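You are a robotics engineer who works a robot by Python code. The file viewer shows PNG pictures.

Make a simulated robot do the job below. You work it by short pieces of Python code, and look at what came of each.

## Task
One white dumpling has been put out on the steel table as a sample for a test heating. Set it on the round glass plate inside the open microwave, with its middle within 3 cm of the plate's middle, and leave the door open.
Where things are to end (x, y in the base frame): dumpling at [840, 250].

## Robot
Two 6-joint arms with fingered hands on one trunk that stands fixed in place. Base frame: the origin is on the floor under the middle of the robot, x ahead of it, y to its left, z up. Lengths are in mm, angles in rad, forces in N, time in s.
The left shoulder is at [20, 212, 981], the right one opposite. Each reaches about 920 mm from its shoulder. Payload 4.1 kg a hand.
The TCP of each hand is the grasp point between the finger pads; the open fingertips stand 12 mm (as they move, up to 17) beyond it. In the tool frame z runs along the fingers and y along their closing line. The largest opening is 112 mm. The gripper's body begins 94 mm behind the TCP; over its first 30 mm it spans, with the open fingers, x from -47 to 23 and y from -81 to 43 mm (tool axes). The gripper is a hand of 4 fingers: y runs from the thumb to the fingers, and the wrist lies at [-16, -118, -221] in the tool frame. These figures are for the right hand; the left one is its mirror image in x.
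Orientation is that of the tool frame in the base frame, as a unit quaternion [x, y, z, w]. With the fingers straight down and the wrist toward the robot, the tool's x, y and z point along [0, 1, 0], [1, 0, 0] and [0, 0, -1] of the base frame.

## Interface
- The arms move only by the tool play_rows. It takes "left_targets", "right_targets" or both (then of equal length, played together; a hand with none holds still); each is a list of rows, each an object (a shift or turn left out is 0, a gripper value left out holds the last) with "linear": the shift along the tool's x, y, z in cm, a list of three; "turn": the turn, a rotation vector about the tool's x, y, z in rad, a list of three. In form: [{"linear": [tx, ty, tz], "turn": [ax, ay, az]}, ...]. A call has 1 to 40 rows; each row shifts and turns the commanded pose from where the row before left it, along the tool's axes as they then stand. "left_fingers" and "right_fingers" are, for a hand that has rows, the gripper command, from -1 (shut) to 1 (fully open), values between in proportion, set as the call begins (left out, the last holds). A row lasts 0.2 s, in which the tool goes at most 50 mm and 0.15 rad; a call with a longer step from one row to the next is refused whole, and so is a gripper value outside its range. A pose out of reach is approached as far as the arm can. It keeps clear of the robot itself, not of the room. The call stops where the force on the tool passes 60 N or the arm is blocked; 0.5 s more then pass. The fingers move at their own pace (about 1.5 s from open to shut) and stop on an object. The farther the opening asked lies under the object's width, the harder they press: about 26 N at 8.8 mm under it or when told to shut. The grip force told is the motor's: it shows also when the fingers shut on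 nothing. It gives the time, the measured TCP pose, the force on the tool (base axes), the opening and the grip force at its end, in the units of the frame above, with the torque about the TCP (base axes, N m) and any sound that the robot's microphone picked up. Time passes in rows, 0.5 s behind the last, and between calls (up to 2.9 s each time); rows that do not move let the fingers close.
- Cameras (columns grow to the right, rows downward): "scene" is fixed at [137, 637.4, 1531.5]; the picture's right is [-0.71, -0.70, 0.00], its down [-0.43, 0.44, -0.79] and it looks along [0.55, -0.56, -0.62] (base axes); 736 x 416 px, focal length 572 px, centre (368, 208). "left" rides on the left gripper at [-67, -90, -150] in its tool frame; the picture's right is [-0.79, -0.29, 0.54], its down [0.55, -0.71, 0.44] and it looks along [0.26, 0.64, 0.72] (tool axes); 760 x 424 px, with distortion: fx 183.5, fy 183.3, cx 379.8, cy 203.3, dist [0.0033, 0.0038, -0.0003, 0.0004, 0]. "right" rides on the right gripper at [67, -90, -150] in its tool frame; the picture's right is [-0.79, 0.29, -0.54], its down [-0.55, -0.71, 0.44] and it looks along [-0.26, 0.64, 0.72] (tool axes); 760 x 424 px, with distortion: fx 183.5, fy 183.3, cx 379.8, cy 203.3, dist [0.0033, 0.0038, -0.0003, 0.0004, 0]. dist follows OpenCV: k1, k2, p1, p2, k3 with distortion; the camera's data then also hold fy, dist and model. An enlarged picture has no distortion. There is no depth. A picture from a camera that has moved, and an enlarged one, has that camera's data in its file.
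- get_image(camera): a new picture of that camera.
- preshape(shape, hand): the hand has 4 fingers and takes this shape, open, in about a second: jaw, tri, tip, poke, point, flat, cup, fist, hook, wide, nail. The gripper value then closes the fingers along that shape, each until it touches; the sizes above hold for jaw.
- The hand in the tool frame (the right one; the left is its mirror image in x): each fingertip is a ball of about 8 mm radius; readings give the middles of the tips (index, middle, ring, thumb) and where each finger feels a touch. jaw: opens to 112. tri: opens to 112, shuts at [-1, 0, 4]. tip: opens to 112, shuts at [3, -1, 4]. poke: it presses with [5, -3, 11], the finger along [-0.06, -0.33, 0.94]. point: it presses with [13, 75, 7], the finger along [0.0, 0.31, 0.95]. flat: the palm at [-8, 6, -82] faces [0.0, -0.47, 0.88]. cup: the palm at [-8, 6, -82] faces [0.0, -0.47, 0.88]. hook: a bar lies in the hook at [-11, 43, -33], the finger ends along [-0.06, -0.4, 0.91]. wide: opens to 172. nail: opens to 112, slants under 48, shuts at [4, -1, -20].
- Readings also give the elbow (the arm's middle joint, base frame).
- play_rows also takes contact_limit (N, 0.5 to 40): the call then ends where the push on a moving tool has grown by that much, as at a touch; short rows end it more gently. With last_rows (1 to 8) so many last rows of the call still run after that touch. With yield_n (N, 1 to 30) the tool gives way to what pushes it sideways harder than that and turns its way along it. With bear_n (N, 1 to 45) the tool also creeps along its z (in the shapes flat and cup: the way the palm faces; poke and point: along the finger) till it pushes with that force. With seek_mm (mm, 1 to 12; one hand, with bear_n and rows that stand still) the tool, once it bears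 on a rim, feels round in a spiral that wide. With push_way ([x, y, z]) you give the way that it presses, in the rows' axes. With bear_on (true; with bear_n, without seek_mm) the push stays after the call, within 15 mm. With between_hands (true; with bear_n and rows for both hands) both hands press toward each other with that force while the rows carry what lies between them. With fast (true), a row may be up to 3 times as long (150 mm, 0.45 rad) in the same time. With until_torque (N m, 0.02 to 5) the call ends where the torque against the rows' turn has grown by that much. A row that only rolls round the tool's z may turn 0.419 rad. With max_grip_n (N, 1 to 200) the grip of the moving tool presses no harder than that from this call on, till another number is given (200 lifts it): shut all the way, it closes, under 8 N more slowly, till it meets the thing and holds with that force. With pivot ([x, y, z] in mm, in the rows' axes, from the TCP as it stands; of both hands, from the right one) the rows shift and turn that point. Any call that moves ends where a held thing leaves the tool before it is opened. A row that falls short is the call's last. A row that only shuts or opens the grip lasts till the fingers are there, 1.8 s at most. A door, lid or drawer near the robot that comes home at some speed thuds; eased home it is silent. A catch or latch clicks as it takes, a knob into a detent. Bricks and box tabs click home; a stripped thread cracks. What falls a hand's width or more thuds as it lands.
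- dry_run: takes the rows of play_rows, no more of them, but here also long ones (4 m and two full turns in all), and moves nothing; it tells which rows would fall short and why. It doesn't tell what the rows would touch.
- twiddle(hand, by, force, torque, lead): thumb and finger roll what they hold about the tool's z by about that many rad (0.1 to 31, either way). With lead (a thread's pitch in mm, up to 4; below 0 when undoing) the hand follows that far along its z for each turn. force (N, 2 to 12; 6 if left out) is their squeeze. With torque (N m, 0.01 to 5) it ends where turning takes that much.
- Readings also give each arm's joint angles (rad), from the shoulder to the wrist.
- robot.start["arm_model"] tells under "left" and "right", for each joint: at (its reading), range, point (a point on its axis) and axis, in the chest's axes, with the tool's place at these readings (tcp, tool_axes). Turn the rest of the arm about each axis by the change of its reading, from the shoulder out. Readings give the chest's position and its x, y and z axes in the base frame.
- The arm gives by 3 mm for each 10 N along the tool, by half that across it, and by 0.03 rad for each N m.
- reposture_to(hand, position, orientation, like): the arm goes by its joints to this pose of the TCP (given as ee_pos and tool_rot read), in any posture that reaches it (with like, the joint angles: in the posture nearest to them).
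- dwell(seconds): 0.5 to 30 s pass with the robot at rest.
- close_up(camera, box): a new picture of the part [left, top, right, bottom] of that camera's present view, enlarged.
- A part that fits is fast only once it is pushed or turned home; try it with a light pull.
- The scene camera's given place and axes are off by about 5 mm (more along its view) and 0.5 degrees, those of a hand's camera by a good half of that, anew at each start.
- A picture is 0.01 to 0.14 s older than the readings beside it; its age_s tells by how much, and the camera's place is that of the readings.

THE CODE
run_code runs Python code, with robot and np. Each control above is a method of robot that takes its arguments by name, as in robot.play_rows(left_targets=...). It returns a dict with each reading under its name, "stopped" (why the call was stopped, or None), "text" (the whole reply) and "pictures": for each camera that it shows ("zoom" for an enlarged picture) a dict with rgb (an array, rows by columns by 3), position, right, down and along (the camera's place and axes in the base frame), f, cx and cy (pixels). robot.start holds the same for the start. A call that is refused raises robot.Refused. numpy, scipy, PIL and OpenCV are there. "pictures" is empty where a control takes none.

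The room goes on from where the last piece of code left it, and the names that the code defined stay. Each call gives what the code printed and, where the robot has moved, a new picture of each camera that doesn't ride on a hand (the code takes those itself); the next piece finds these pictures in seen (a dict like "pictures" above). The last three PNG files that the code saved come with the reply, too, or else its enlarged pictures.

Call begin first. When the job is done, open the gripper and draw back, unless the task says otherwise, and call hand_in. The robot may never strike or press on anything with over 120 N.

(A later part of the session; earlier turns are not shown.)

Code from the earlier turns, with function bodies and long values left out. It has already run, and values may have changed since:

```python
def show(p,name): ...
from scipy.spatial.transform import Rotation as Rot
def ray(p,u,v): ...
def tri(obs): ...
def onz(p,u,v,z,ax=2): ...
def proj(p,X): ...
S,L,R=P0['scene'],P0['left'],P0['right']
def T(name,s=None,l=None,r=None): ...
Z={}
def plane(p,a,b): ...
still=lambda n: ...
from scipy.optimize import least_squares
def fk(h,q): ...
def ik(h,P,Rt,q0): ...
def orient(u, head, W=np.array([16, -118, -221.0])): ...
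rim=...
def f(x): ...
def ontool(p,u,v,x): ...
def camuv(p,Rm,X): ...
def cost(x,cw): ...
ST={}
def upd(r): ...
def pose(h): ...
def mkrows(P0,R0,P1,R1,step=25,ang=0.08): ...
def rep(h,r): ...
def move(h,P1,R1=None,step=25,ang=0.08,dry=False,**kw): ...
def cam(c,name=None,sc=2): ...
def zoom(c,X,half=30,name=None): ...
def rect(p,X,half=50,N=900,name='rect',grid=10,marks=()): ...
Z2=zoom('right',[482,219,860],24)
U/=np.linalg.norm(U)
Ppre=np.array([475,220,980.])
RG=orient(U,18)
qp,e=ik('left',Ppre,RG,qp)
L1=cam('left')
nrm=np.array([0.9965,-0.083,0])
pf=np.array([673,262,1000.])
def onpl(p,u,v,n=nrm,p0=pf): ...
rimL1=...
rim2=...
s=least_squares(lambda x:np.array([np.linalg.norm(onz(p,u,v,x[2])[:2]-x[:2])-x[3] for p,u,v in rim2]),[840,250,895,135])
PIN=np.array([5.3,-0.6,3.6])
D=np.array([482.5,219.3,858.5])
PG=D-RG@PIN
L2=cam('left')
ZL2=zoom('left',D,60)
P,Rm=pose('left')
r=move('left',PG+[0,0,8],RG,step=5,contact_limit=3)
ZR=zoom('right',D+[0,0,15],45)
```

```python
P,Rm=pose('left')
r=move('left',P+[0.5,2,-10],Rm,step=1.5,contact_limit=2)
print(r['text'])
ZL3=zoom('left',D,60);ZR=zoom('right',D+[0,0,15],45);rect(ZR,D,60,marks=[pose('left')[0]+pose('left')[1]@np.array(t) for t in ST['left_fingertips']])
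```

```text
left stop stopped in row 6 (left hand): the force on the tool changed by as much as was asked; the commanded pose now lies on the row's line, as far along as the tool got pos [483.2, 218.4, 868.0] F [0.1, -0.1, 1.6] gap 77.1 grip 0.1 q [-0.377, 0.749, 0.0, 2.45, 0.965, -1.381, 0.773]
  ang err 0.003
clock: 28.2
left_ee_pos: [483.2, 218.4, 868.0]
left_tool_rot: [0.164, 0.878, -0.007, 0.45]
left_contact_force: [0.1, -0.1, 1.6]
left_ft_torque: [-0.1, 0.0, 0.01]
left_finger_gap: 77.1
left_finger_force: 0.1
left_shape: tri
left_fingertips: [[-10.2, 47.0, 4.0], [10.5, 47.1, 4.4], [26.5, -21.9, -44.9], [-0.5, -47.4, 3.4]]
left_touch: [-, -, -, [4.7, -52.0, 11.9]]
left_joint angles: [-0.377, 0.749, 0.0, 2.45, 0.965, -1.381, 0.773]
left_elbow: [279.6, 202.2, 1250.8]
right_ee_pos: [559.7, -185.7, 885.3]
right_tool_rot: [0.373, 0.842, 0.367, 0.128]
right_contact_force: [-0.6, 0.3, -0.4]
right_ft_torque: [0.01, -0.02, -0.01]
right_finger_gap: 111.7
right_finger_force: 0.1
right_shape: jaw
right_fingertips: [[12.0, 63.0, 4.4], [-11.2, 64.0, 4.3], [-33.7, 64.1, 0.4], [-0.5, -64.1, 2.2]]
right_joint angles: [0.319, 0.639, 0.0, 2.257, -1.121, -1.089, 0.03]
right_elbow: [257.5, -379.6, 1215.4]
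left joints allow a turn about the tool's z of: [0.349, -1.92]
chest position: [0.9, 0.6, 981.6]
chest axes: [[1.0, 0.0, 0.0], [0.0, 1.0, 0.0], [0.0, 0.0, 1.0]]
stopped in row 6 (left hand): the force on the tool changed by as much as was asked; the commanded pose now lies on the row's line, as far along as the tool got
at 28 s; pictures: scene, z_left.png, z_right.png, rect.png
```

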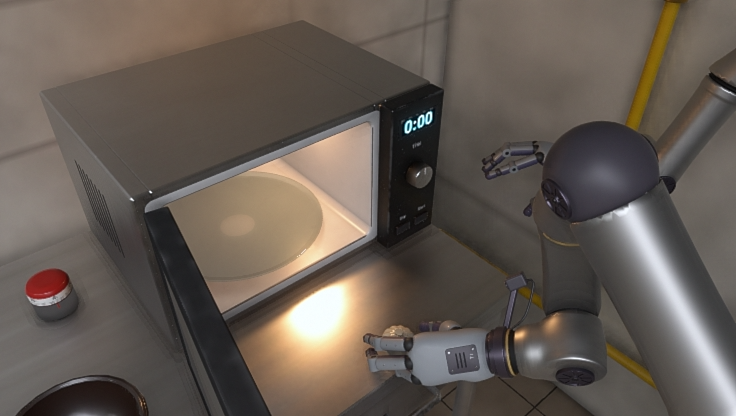

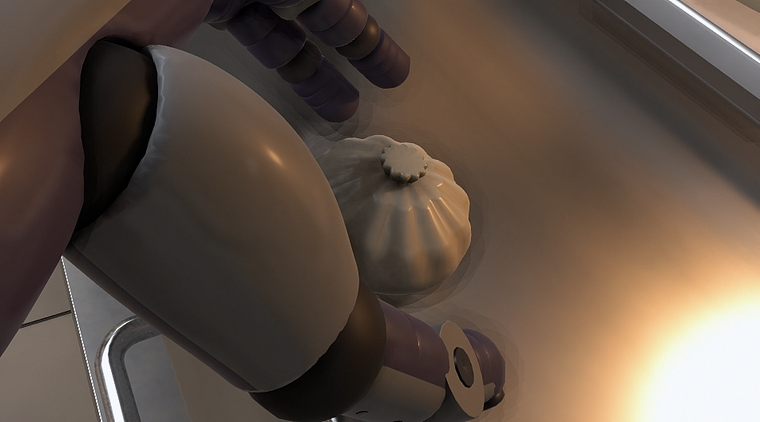

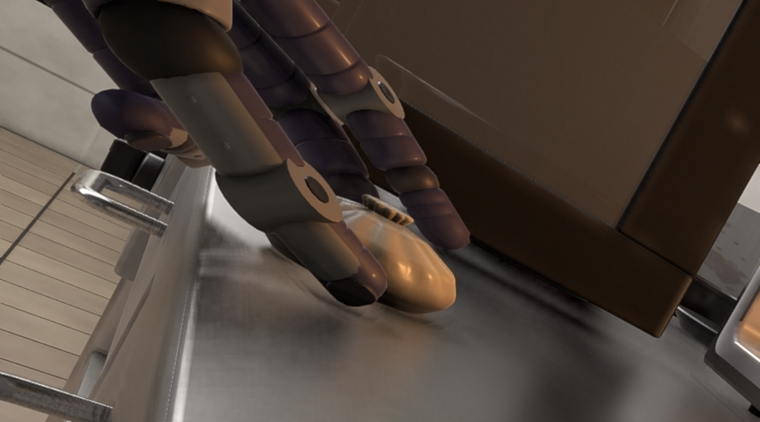

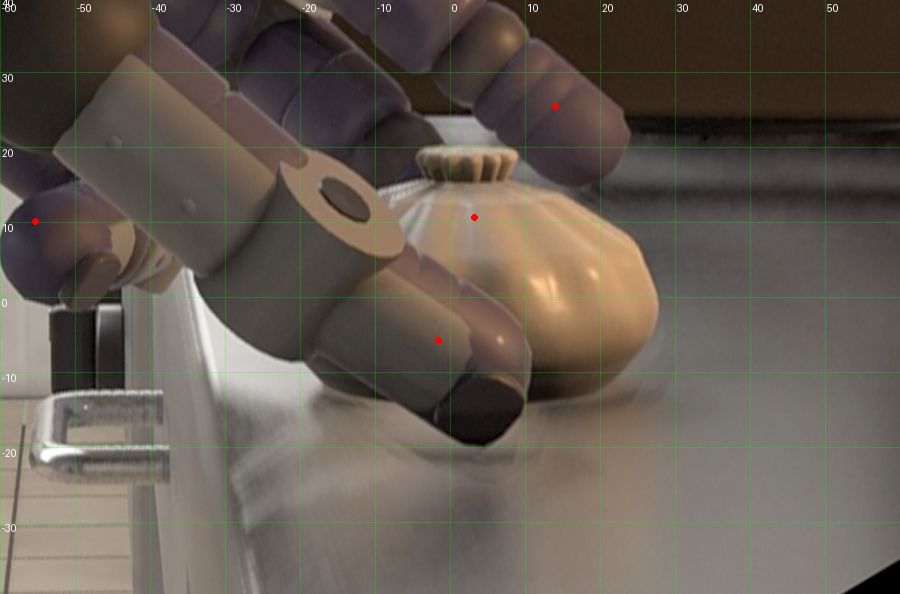

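```python
def shift(h,d,n=1):
    Rm=pose(h)[1];return [{'linear':(Rm.T@np.array(d,float)/10/n).tolist(),'turn':[0,0,0]} for _ in range(n)]
def touch(r,h='left'):print('tips',r[h+'_fingertips'],'touch',r.get(h+'_touch'),'torque',r[h+'_ft_torque'])
r=upd(robot.play_rows(left_targets=shift('left',[0,0,0.6])+still(4),left_fingers=0.1,max_grip_n=6));rep('left',r);touch(r)
r=upd(robot.play_rows(left_targets=still(8),left_fingers=-0.25,max_grip_n=6));rep('left',r);touch(r)
ZL3=zoom('left',D,60);ZR=zoom('right',D+[0,0,15],45);rect(ZR,D,60,marks=[pose('left')[0]+pose('left')[1]@np.array(t) for t in ST['left_fingertips']])
```

```text
left stop None pos [483.2, 218.4, 868.0] F [-0.6, -0.7, 0.3] gap 60.5 grip 0.1 q [-0.377, 0.749, 0.0, 2.449, 0.965, -1.382, 0.771]
tips [[-9.7, 37.8, 3.7], [10.5, 37.4, 4.6], [27.0, -20.7, -45.2], [0.2, -39.6, 3.3]] touch None torque [-0.02, 0.01, 0.01]
left stop None pos [483.2, 218.4, 868.0] F [0.2, -0.2, 0.0] gap 40.6 grip 0.0 q [-0.377, 0.749, 0.0, 2.449, 0.965, -1.382, 0.771]
tips [[-8.5, 29.0, 5.2], [11.2, 29.1, 5.0], [26.0, -22.2, -45.5], [0.0, -29.2, 3.1]] touch None torque [0.02, -0.01, 0.0]
at 32 s; pictures: scene, z_left.png, z_right.png, rect.png
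```

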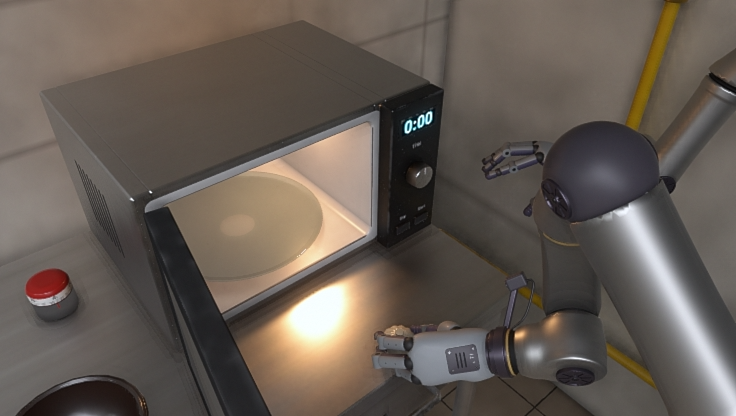

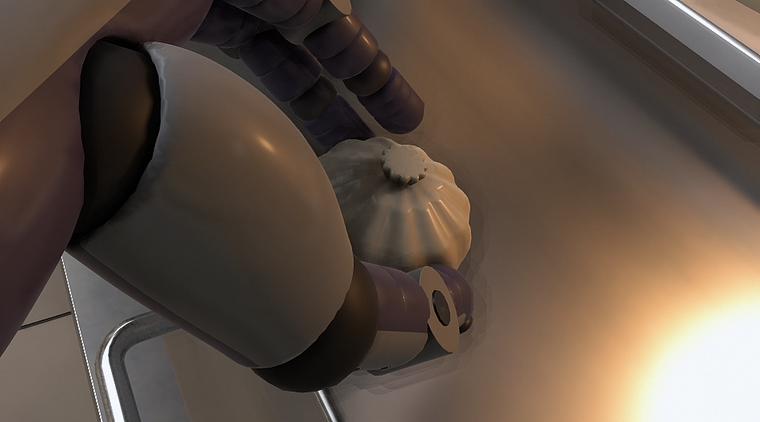

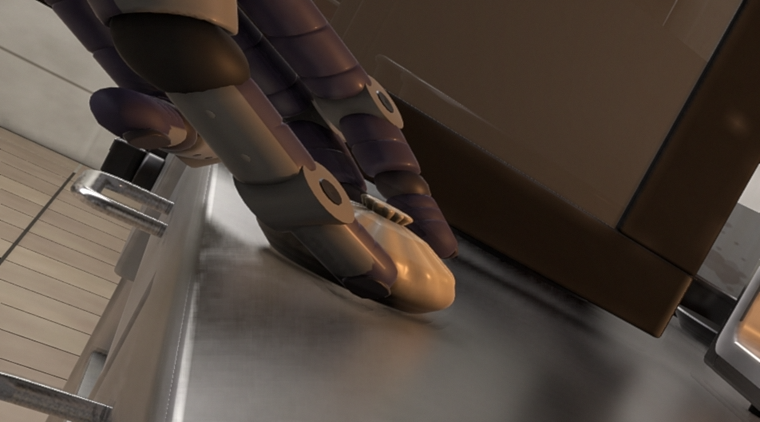

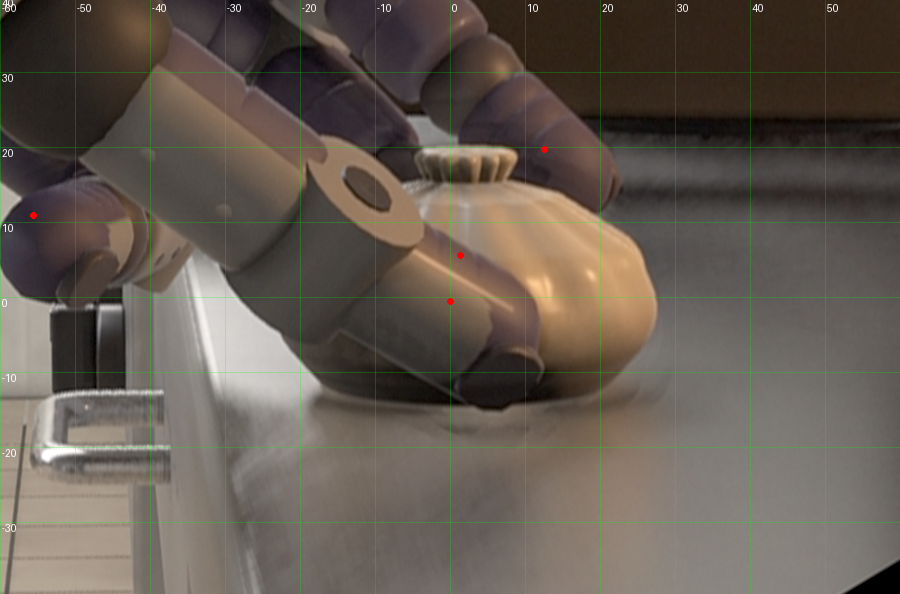

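```python
r=upd(robot.play_rows(left_targets=still(8),left_fingers=-0.42,max_grip_n=6));rep('left',r);touch(r)
ZL3=zoom('left',D,45);ZR=zoom('right',D+[0,0,15],45);rect(ZR,D,60,marks=[pose('left')[0]+pose('left')[1]@np.array(t) for t in ST['left_fingertips']])
ZS=zoom('scene',D,35)
```

```text
left stop None pos [482.8, 218.0, 869.7] F [0.6, 0.5, 0.4] gap 35.6 grip 6.5 q [-0.377, 0.745, 0.0, 2.449, 0.967, -1.381, 0.768]
tips [[-8.1, 22.5, 4.5], [11.0, 26.6, 4.0], [27.5, -24.1, -62.8], [0.1, -24.4, 2.5]] touch [[-7.1, 16.0, 2.7], [11.2, 19.9, 5.6], None, [2.8, -19.1, 2.2]] torque [0.03, 0.01, 0.01]
at 34 s; pictures: scene, z_right.png, rect.png, z_scene.png
```

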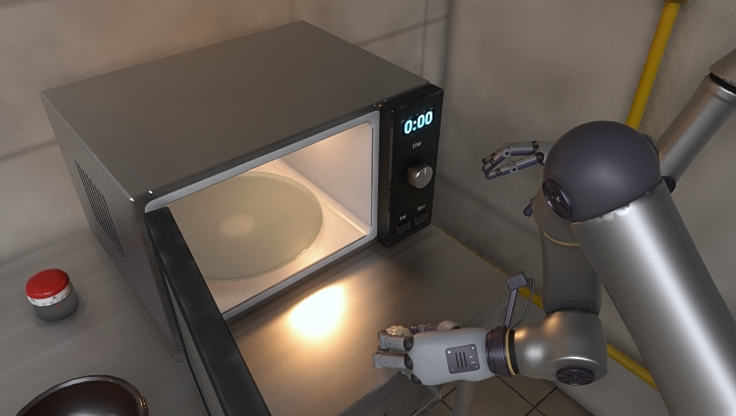

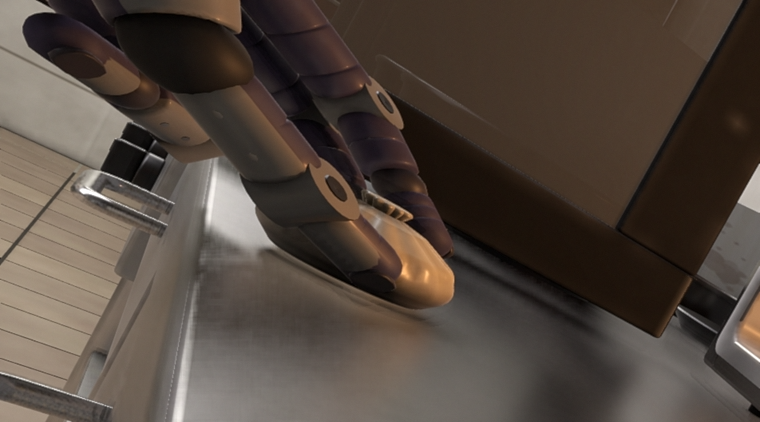

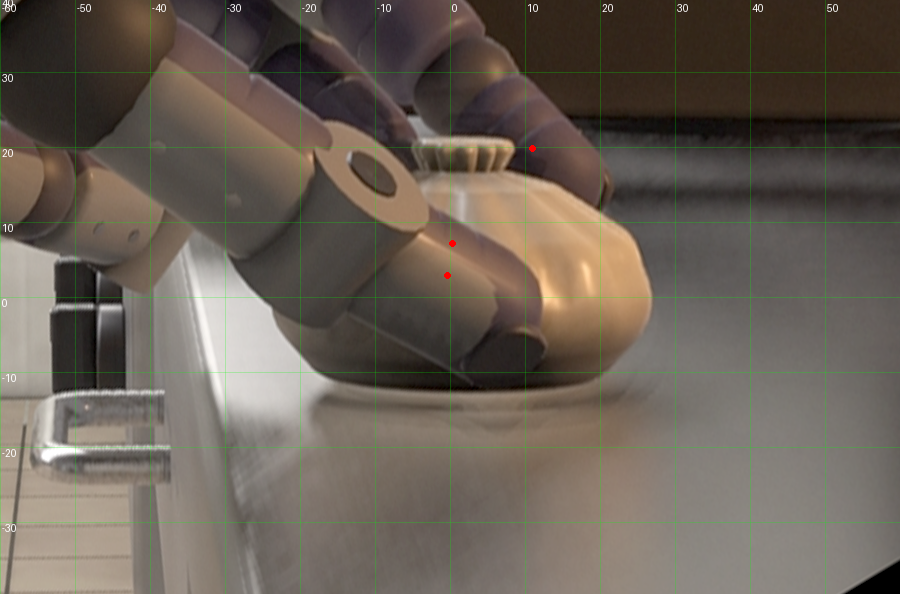

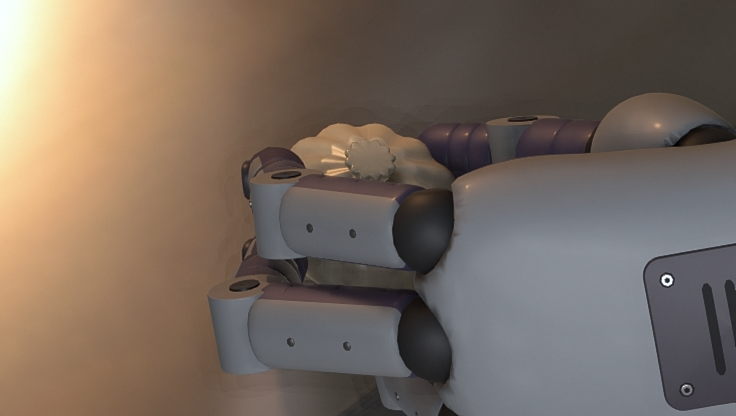

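```python
ZLg=ZL3;Pg,Rg=pose('left')
r=upd(robot.play_rows(left_targets=shift('left',[2,0,20],6)+still(3)));rep('left',r);touch(r)
def dpos():
    P,Rm=pose('left');return P+Rm@PIN
ZL4=zoom('left',dpos(),45);ZR=zoom('right',dpos(),45);rect(ZR,dpos(),60)
show(ZLg,'z_left_before.png')
```

```text
left stop None pos [483.7, 218.9, 888.1] F [-0.4, 0.5, -0.9] gap 33.0 grip 2.0 q [-0.393, 0.674, 0.0, 2.436, 0.997, -1.333, 0.696]
tips [[-8.4, 21.8, 4.0], [10.7, 25.9, 5.5], [27.5, -24.4, -61.9], [1.2, -24.5, 3.0]] touch [[-5.8, 16.0, 3.9], [10.9, 19.5, 6.0], None, [3.6, -18.1, 1.6]] torque [0.03, -0.02, 0.06]
at 37 s; pictures: scene, z_right.png, rect.png, z_left_before.png
```

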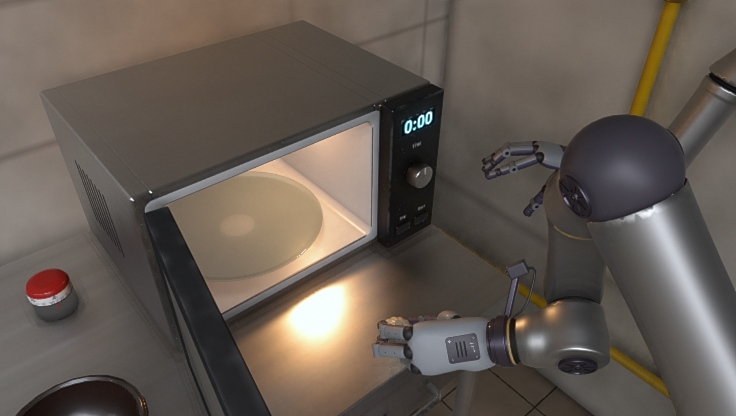

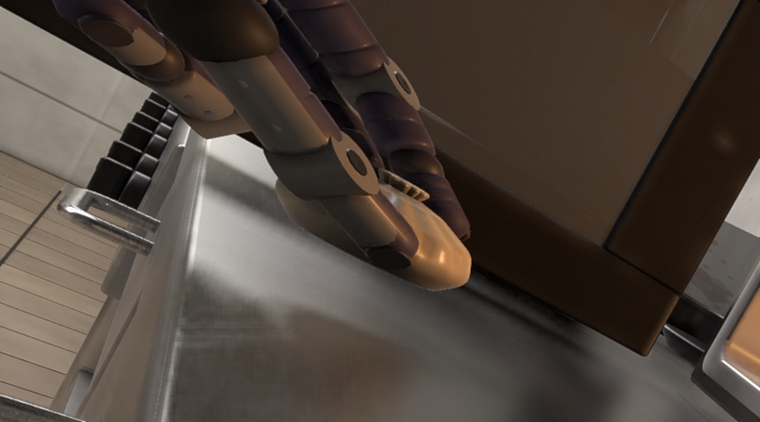

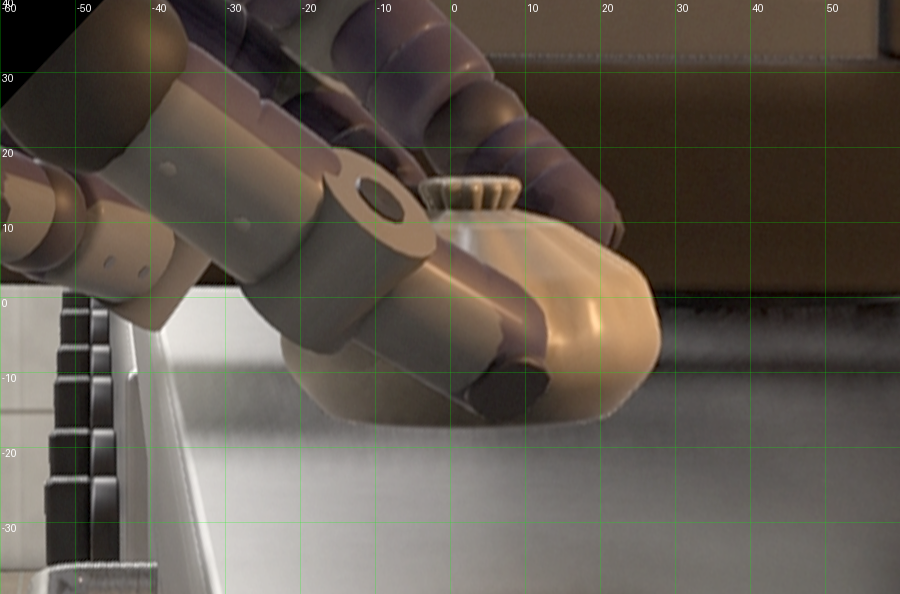

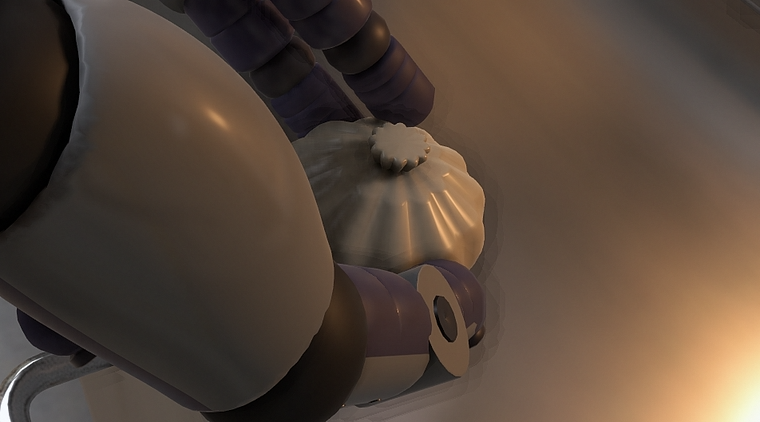

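```python
r=upd(robot.play_rows(left_targets=shift('left',[25,2,0],5)+still(2)));rep('left',r);touch(r)
for i in range(2):
    r=upd(robot.dwell(seconds=2));rep('left',r);touch(r)
ZL5=zoom('left',dpos(),45,'zl5');show(ZL4,'zl4.png')
ZR=zoom('right',dpos(),45);rect(ZR,dpos(),60)
```

```text
left stop stopped in row 7 (left hand): the held thing left the tool; the commanded pose is now the measured one pos [510.4, 219.2, 888.1] F [-0.3, -0.1, 0.3] gap 31.8 grip 0.1 q [-0.356, 0.672, 0.0, 2.353, 0.979, -1.285, 0.625]
tips [[-8.2, 23.6, 3.8], [11.3, 25.3, 4.5], [27.2, -20.8, -45.4], [-0.7, -24.8, 2.8]] touch None torque [0.0, -0.01, -0.03]
left stop None pos [510.4, 219.2, 888.0] F [0.0, 0.4, 0.2] gap 31.8 grip 0.1 q [-0.356, 0.672, 0.0, 2.353, 0.979, -1.285, 0.625]
tips [[-8.2, 23.6, 3.8], [11.3, 25.3, 4.5], [27.2, -20.8, -45.4], [-0.7, -24.8, 2.8]] touch None torque [0.0, 0.04, 0.03]
left stop None pos [510.4, 219.2, 888.0] F [0.0, -0.4, 0.3] gap 31.8 grip 0.1 q [-0.356, 0.672, 0.0, 2.353, 0.979, -1.285, 0.625]
tips [[-8.2, 23.6, 3.8], [11.3, 25.3, 4.5], [27.2, -20.8, -45.4], [-0.7, -24.8, 2.8]] touch None torque [0.0, 0.0, 0.02]
at 43 s; pictures: scene, zl4.png, z_right.png, rect.png
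```

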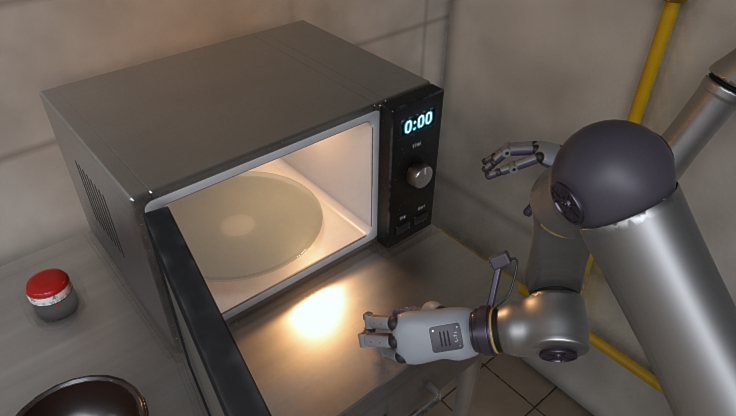

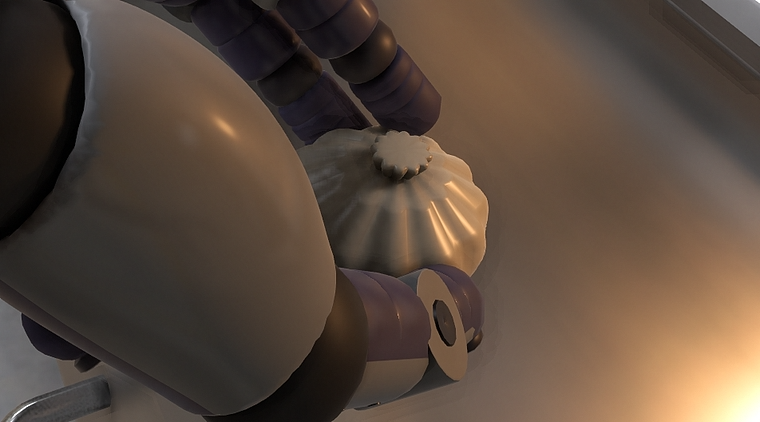

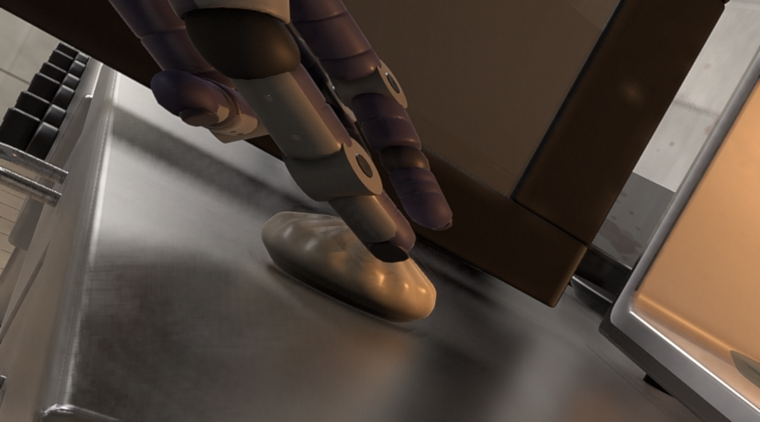

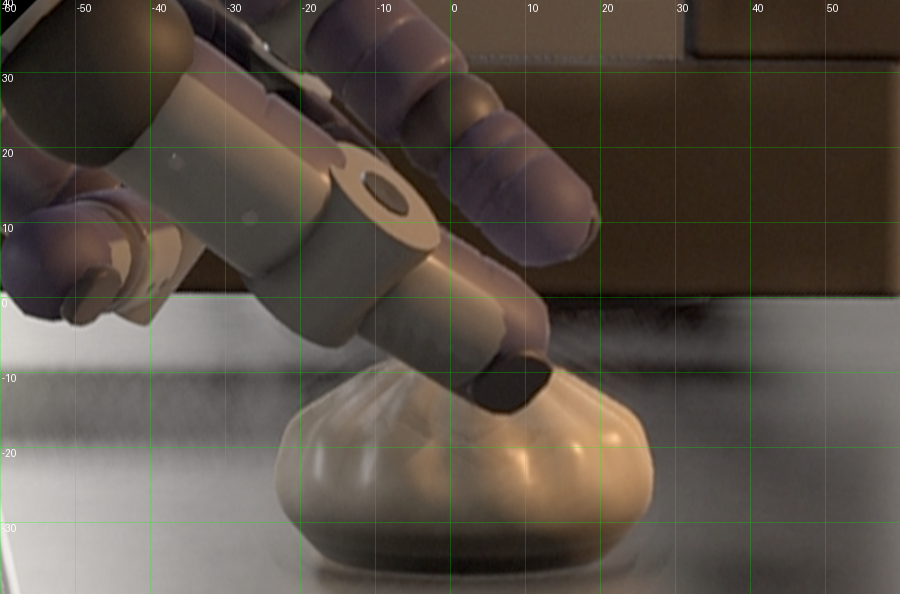

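```python
r=upd(robot.play_rows(left_targets=shift('left',[0,0,15],3)+still(3),left_fingers=0.3));rep('left',r)
r=move('left',[470,200,935],RG,step=12)
D2=np.array([510,219,860.])
ZS=zoom('scene',D2,25);ZL=zoom('left',D2,35);ZR=zoom('right',D2,24,'zr');rect(ZR,D2,45)
```

```text
left stop None pos [509.9, 218.9, 905.0] F [0.1, -0.2, -0.8] gap 73.3 grip 0.2 q [-0.368, 0.62, 0.0, 2.346, 1.007, -1.253, 0.572]
left stop None pos [470.2, 201.4, 934.6] F [-0.4, 0.4, -0.8] gap 73.3 grip 0.1 q [-0.496, 0.522, 0.0, 2.433, 1.133, -1.265, 0.548]
  ang err 0.003
at 45 s; pictures: scene, z_left.png, zr.png, rect.png
```

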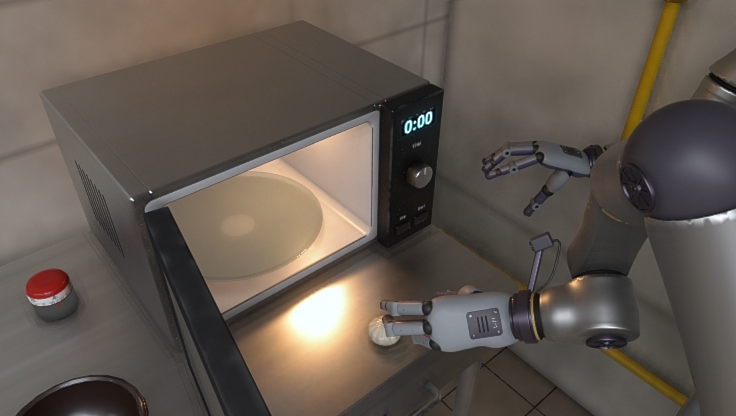

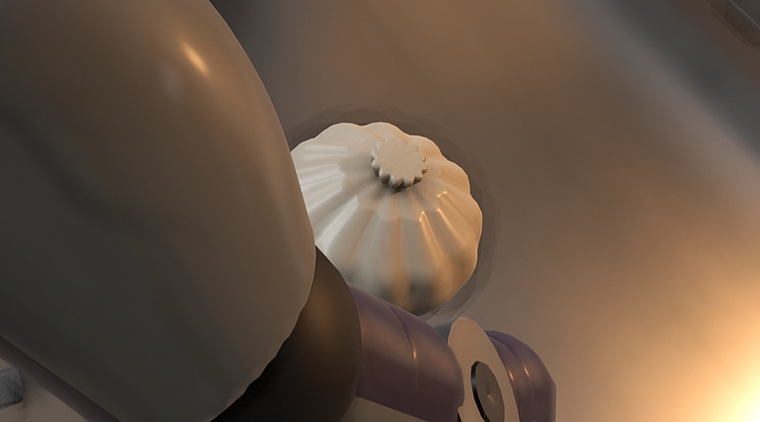

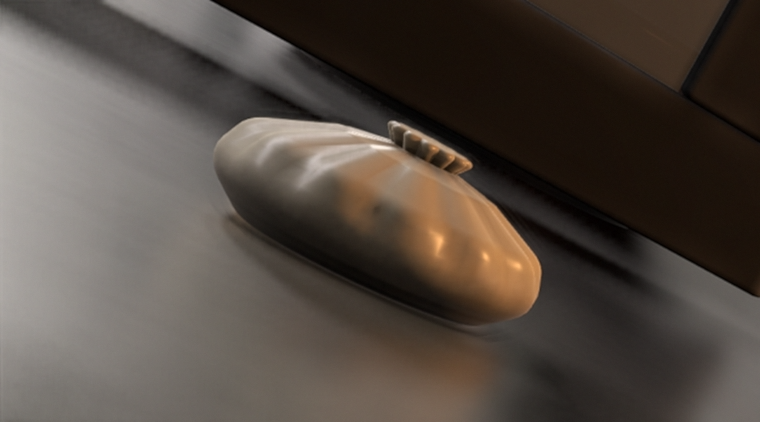

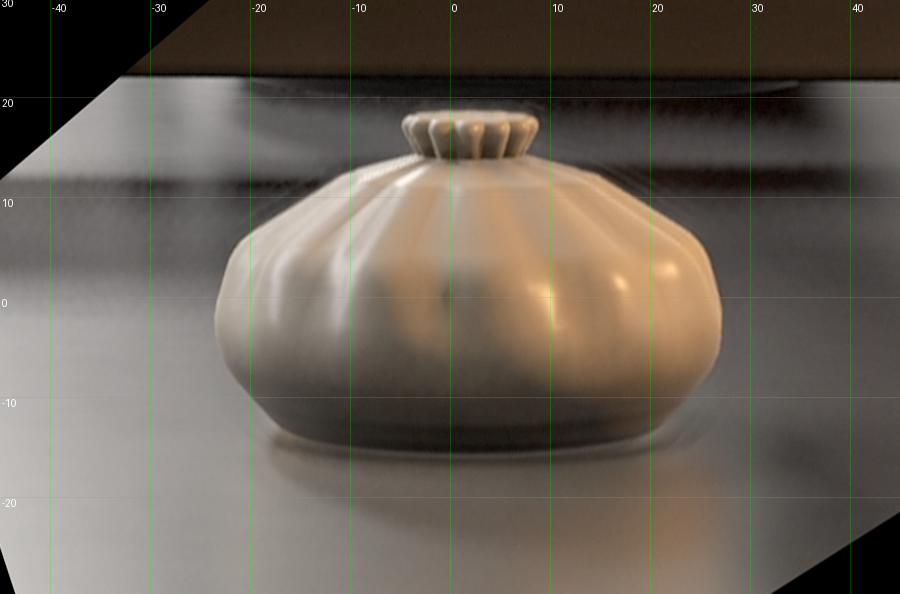

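```python
print(onz(ZL,400,157,880),onz(ZL,400,157,878.5),tri([(ZL,400,157),(ZR,432,142)]))
d2=onz(ZL,400,157,879)
U2=np.array([-0.785,0.16,-0.598]);U2/=np.linalg.norm(U2);RG=orient(U2,15)
PIN=np.array([3,0,4.]);PG=np.r_[d2[:2],0]-RG@PIN;PG[2]=869;print(PG)
r=move('left',PG+[0,0,42],RG,step=10,left_fingers=0.15)
r=move('left',PG+[0,0,6],RG,step=5,contact_limit=2.5)
ZL=zoom('left',d2-[0,0,18],45);print(onz(ZL,380,211,879))
ZR=zoom('right',d2-[0,0,10],40,'zr');rect(ZR,np.r_[d2[:2],860],50)
```

```text
[508.66 219.97 880.  ] [509.88 220.78 878.5 ] (array([512.02, 221.63, 877.2 ]), array([0.85, 0.85]))
[507.92 220.29 869.  ]
left stop None pos [507.5, 220.2, 909.5] F [0.8, 0.7, 0.2] gap 65.3 grip 0.0 q [-0.358, 0.586, 0.0, 2.384, 0.942, -1.243, 0.548]
  ang err 0.005
left stop None pos [507.8, 219.8, 876.0] F [0.9, 0.6, 0.0] gap 65.3 grip 0.0 q [-0.326, 0.709, 0.0, 2.403, 0.871, -1.33, 0.663]
  ang err 0.009
[494.62 210.76 879.  ]
at 49 s; pictures: scene, z_left.png, zr.png, rect.png
```

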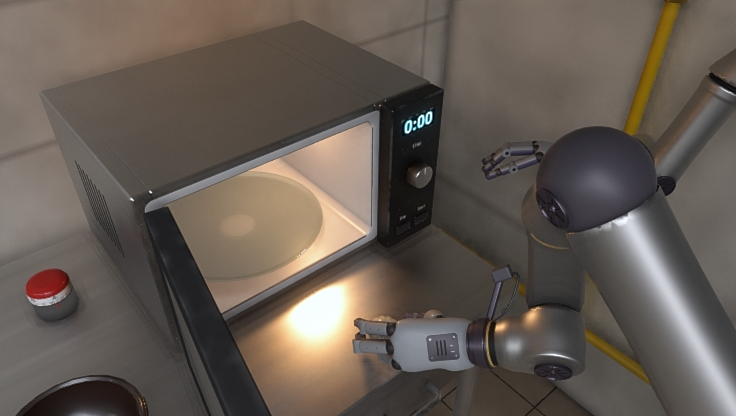

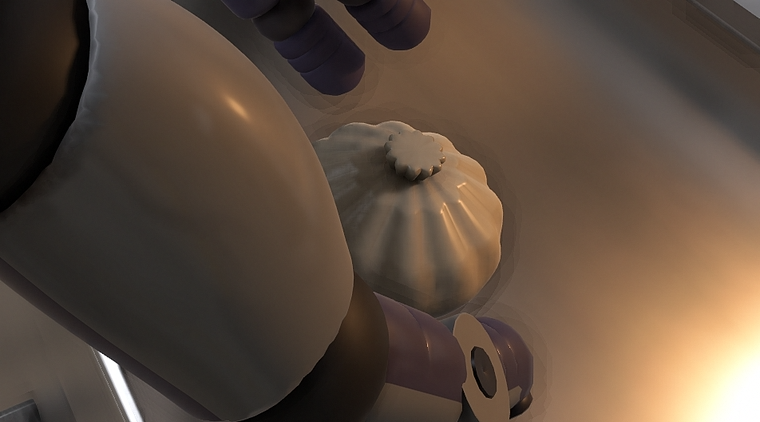

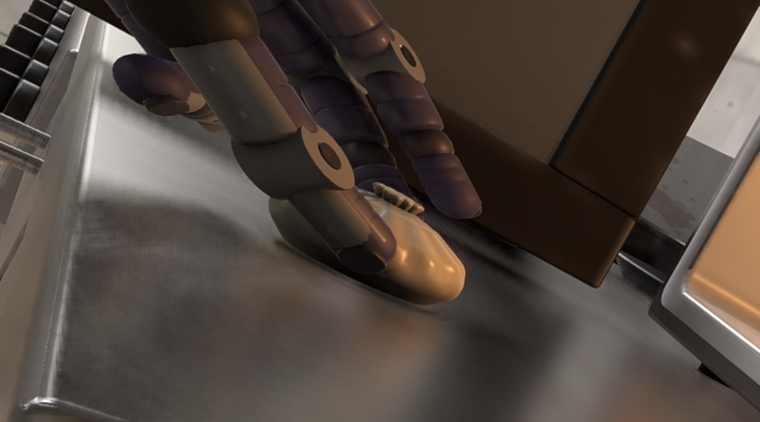

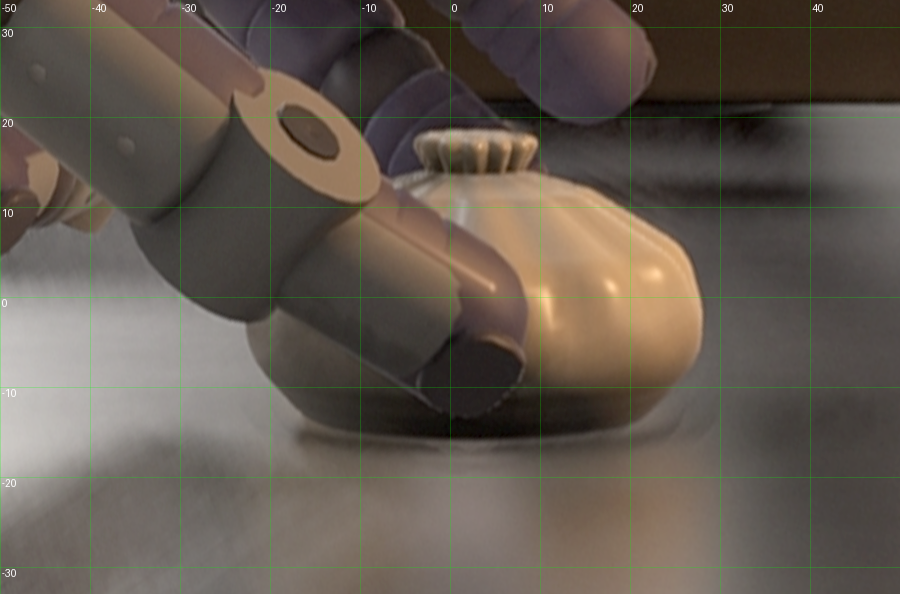

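```python
d2=onz(ZL,415,154,879);print(d2)
P,Rm=pose('left');tg=np.r_[d2[:2],0]-Rm@PIN;print(tg,P)
r=move('left',[tg[0],tg[1],871],RG,step=2,contact_limit=2);touch(r)
r=upd(robot.play_rows(left_targets=still(5),left_fingers=-0.17));rep('left',r);touch(r)
P,Rm=pose('left')
r=upd(robot.play_rows(left_targets=shift('left',[0,0,-8],8),contact_limit=1.5));rep('left',r);touch(r)
ZL=zoom('left',d2-[0,0,18],45)
ZR=zoom('right',d2-[0,0,10],40,'zr');rect(ZR,np.r_[d2[:2],860],50)
```

```text
[511.98 219.15 879.  ]
[510.42 218.89   4.74] [507.8 219.8 876. ]
left stop None pos [512.3, 220.4, 869.5] F [-0.2, 0.3, 0.5] gap 65.3 grip 0.0 q [-0.319, 0.728, 0.0, 2.391, 0.866, -1.332, 0.677]
  ang err 0.004
tips [[-10.6, 40.2, 4.1], [11.3, 40.6, 5.0], [27.4, -21.1, -44.9], [-0.4, -41.0, 3.6]] touch None torque [-0.03, 0.03, -0.03]
left stop None pos [512.3, 220.3, 870.0] F [-0.3, -0.9, 0.7] gap 46.5 grip 0.0 q [-0.319, 0.726, 0.0, 2.391, 0.867, -1.332, 0.675]
tips [[-9.0, 30.9, 4.2], [11.0, 31.4, 4.1], [26.6, -21.1, -46.2], [0.4, -31.6, 2.6]] touch None torque [0.02, 0.0, 0.04]
left stop stopped in row 5 (left hand): the force on the tool changed by as much as was asked; the commanded pose now lies on the row's line, as far along as the tool got pos [510.8, 218.9, 867.4] F [0.3, -0.3, 1.3] gap 46.1 grip 0.0 q [-0.316, 0.738, 0.0, 2.391, 0.86, -1.339, 0.686]
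tips [[-9.0, 30.9, 4.2], [11.0, 31.4, 4.1], [26.6, -21.1, -46.2], [-1.1, -31.7, 3.1]] touch [None, None, None, [5.1, -33.5, 12.9]] torque [-0.03, 0.01, 0.01]
at 53 s; pictures: scene, z_left.png, zr.png, rect.png
```

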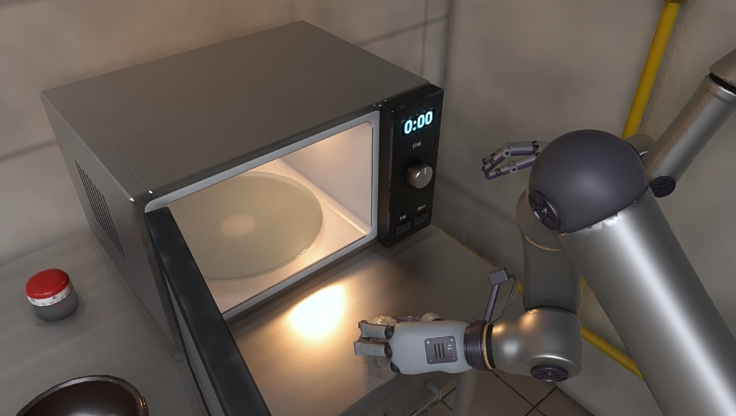

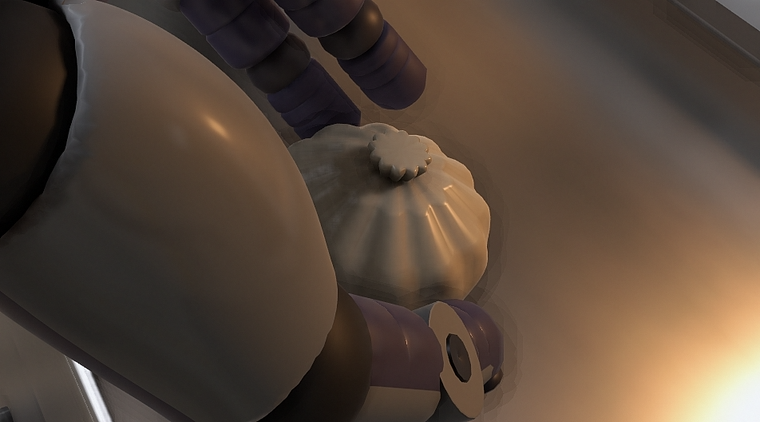

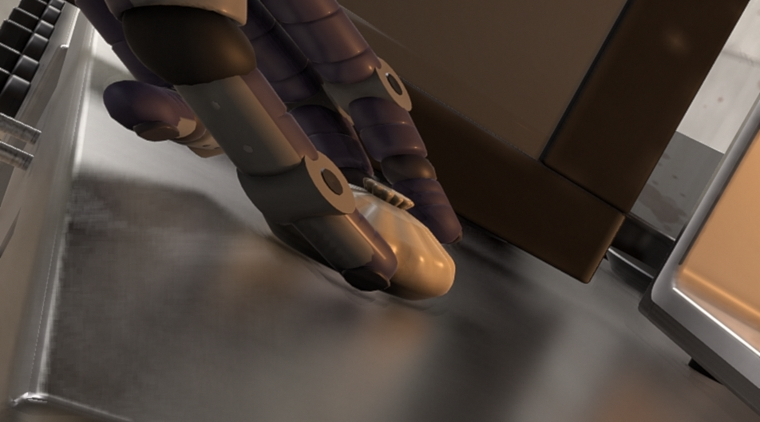

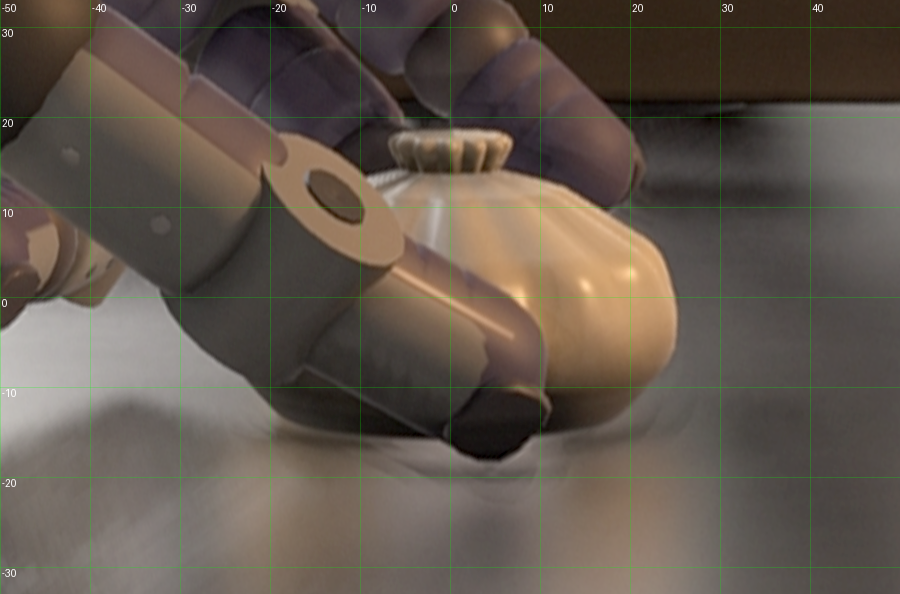

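```python
r=upd(robot.play_rows(left_targets=still(10),left_fingers=-1,max_grip_n=6));rep('left',r);touch(r)
ZLa=zoom('left',dpos(),45,'a')
r=upd(robot.dwell(seconds=2));rep('left',r);touch(r)
ZLb=zoom('left',dpos(),45,'b')
ZR=zoom('right',d2-[0,0,10],40,'zr');rect(ZR,np.r_[d2[:2],860],50)
show(ZLa,'a.png');show(ZLb,'b.png');rect(ZR,np.r_[d2[:2],860],50)
```

```text
left stop None pos [510.6, 219.0, 867.2] F [0.7, 0.0, 0.6] gap 31.8 grip 6.0 q [-0.316, 0.738, 0.0, 2.393, 0.86, -1.339, 0.686]
tips [[-8.0, 21.6, 4.7], [10.7, 23.7, 3.3], [28.2, -23.8, -62.3], [0.1, -23.7, 3.2]] touch [[-5.8, 14.8, 2.0], [10.0, 18.2, 4.8], None, [2.6, -18.0, 3.0]] torque [0.0, -0.01, 0.02]
left stop None pos [510.6, 219.0, 867.2] F [0.3, 0.0, -0.1] gap 30.6 grip 5.5 q [-0.316, 0.738, 0.0, 2.393, 0.86, -1.34, 0.686]
tips [[-8.0, 21.6, 4.7], [10.7, 23.7, 3.3], [27.5, -23.5, -62.9], [0.1, -23.7, 3.2]] touch [[-5.7, 15.1, 1.5], [10.0, 18.2, 4.5], None, [2.7, -17.5, 2.8]] torque [0.01, 0.0, 0.01]
at 58 s; pictures: scene, a.png, b.png, rect.png
```

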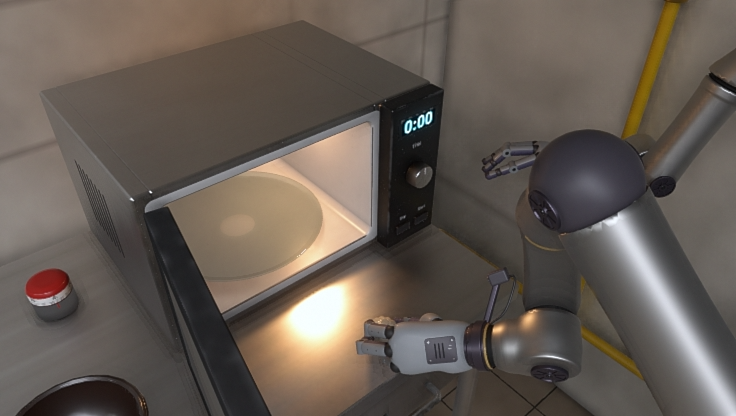

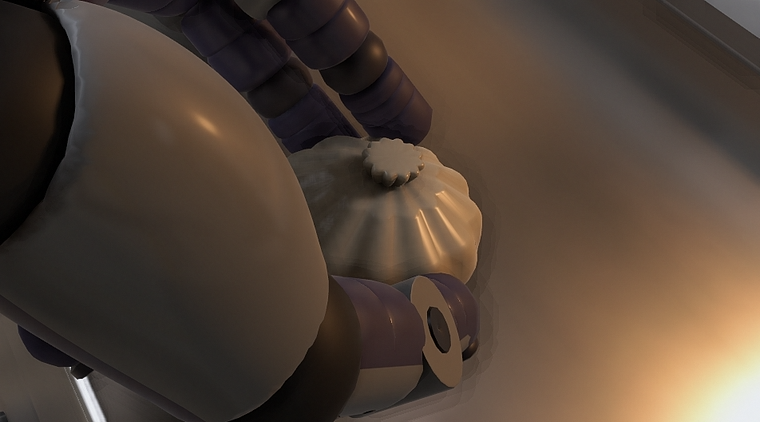

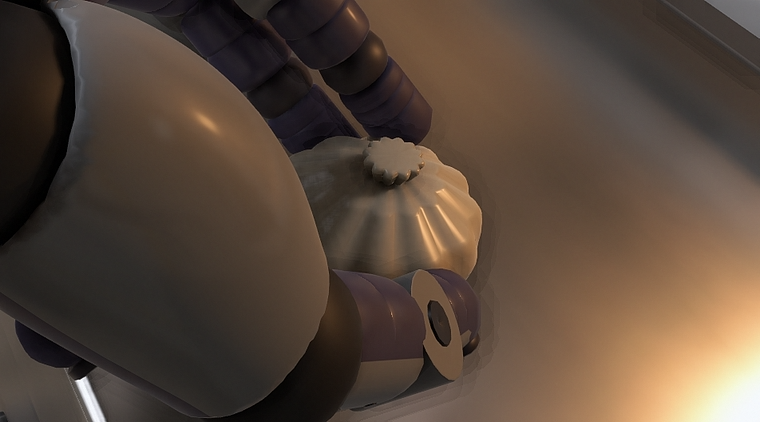

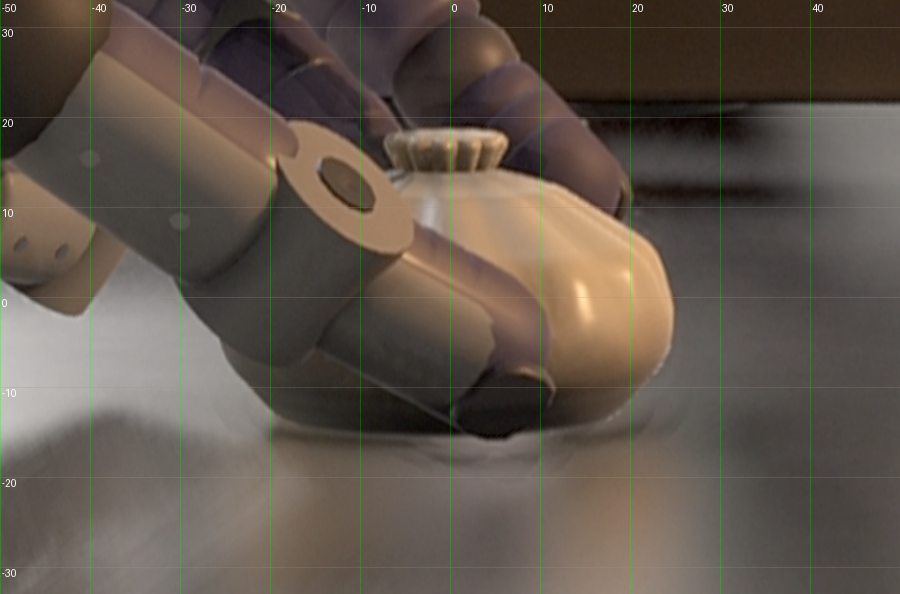

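```python
r=upd(robot.play_rows(left_targets=shift('left',[0,0,7],3),max_grip_n=5));rep('left',r);touch(r);print(r['clock'])
box=[int(v) for v in (proj(L2,[0,0,0])*0).tolist()]
pL=robot.get_image(camera='left')['pictures']['left'];u,v=proj(pL,dpos());BOXL=[int(u-81),int(v-45),int(u+81),int(v+45)]
def zl(n):
    z=robot.close_up(camera='left',box=BOXL)['pictures']['zoom'];show(z,n+'.png');return z
Za=zl('a')
r=upd(robot.dwell(seconds=4));rep('left',r);touch(r);print(r['clock'])
Zb=zl('b')
ZR=zoom('right',d2-[0,0,10],40,'zr');show(Za,'a.png');show(Zb,'b.png');rect(ZR,np.r_[d2[:2],860],50)
```

```text
left stop None pos [512.5, 219.1, 874.5] F [0.4, -0.4, -0.9] gap 30.2 grip 5.5 q [-0.323, 0.714, 0.0, 2.391, 0.873, -1.325, 0.667]
tips [[-8.0, 21.6, 4.7], [10.7, 23.7, 3.3], [27.7, -24.2, -62.0], [0.1, -23.7, 3.2]] touch [[-5.8, 15.2, 2.4], [9.2, 18.1, 4.9], None, [3.0, -17.6, 2.9]] torque [0.06, -0.02, 0.0]
58.9
left stop None pos [512.5, 219.0, 874.2] F [0.1, -0.1, -0.3] gap 30.2 grip 4.6 q [-0.323, 0.716, 0.0, 2.391, 0.873, -1.325, 0.667]
tips [[-8.0, 21.6, 4.7], [10.7, 23.7, 3.3], [27.7, -24.2, -62.0], [0.1, -23.7, 3.2]] touch [[-5.9, 15.1, 1.9], [10.1, 17.7, 5.1], None, [3.5, -17.2, 2.7]] torque [0.0, -0.03, -0.02]
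62.9
at 63 s; pictures: scene, a.png, b.png, rect.png
```

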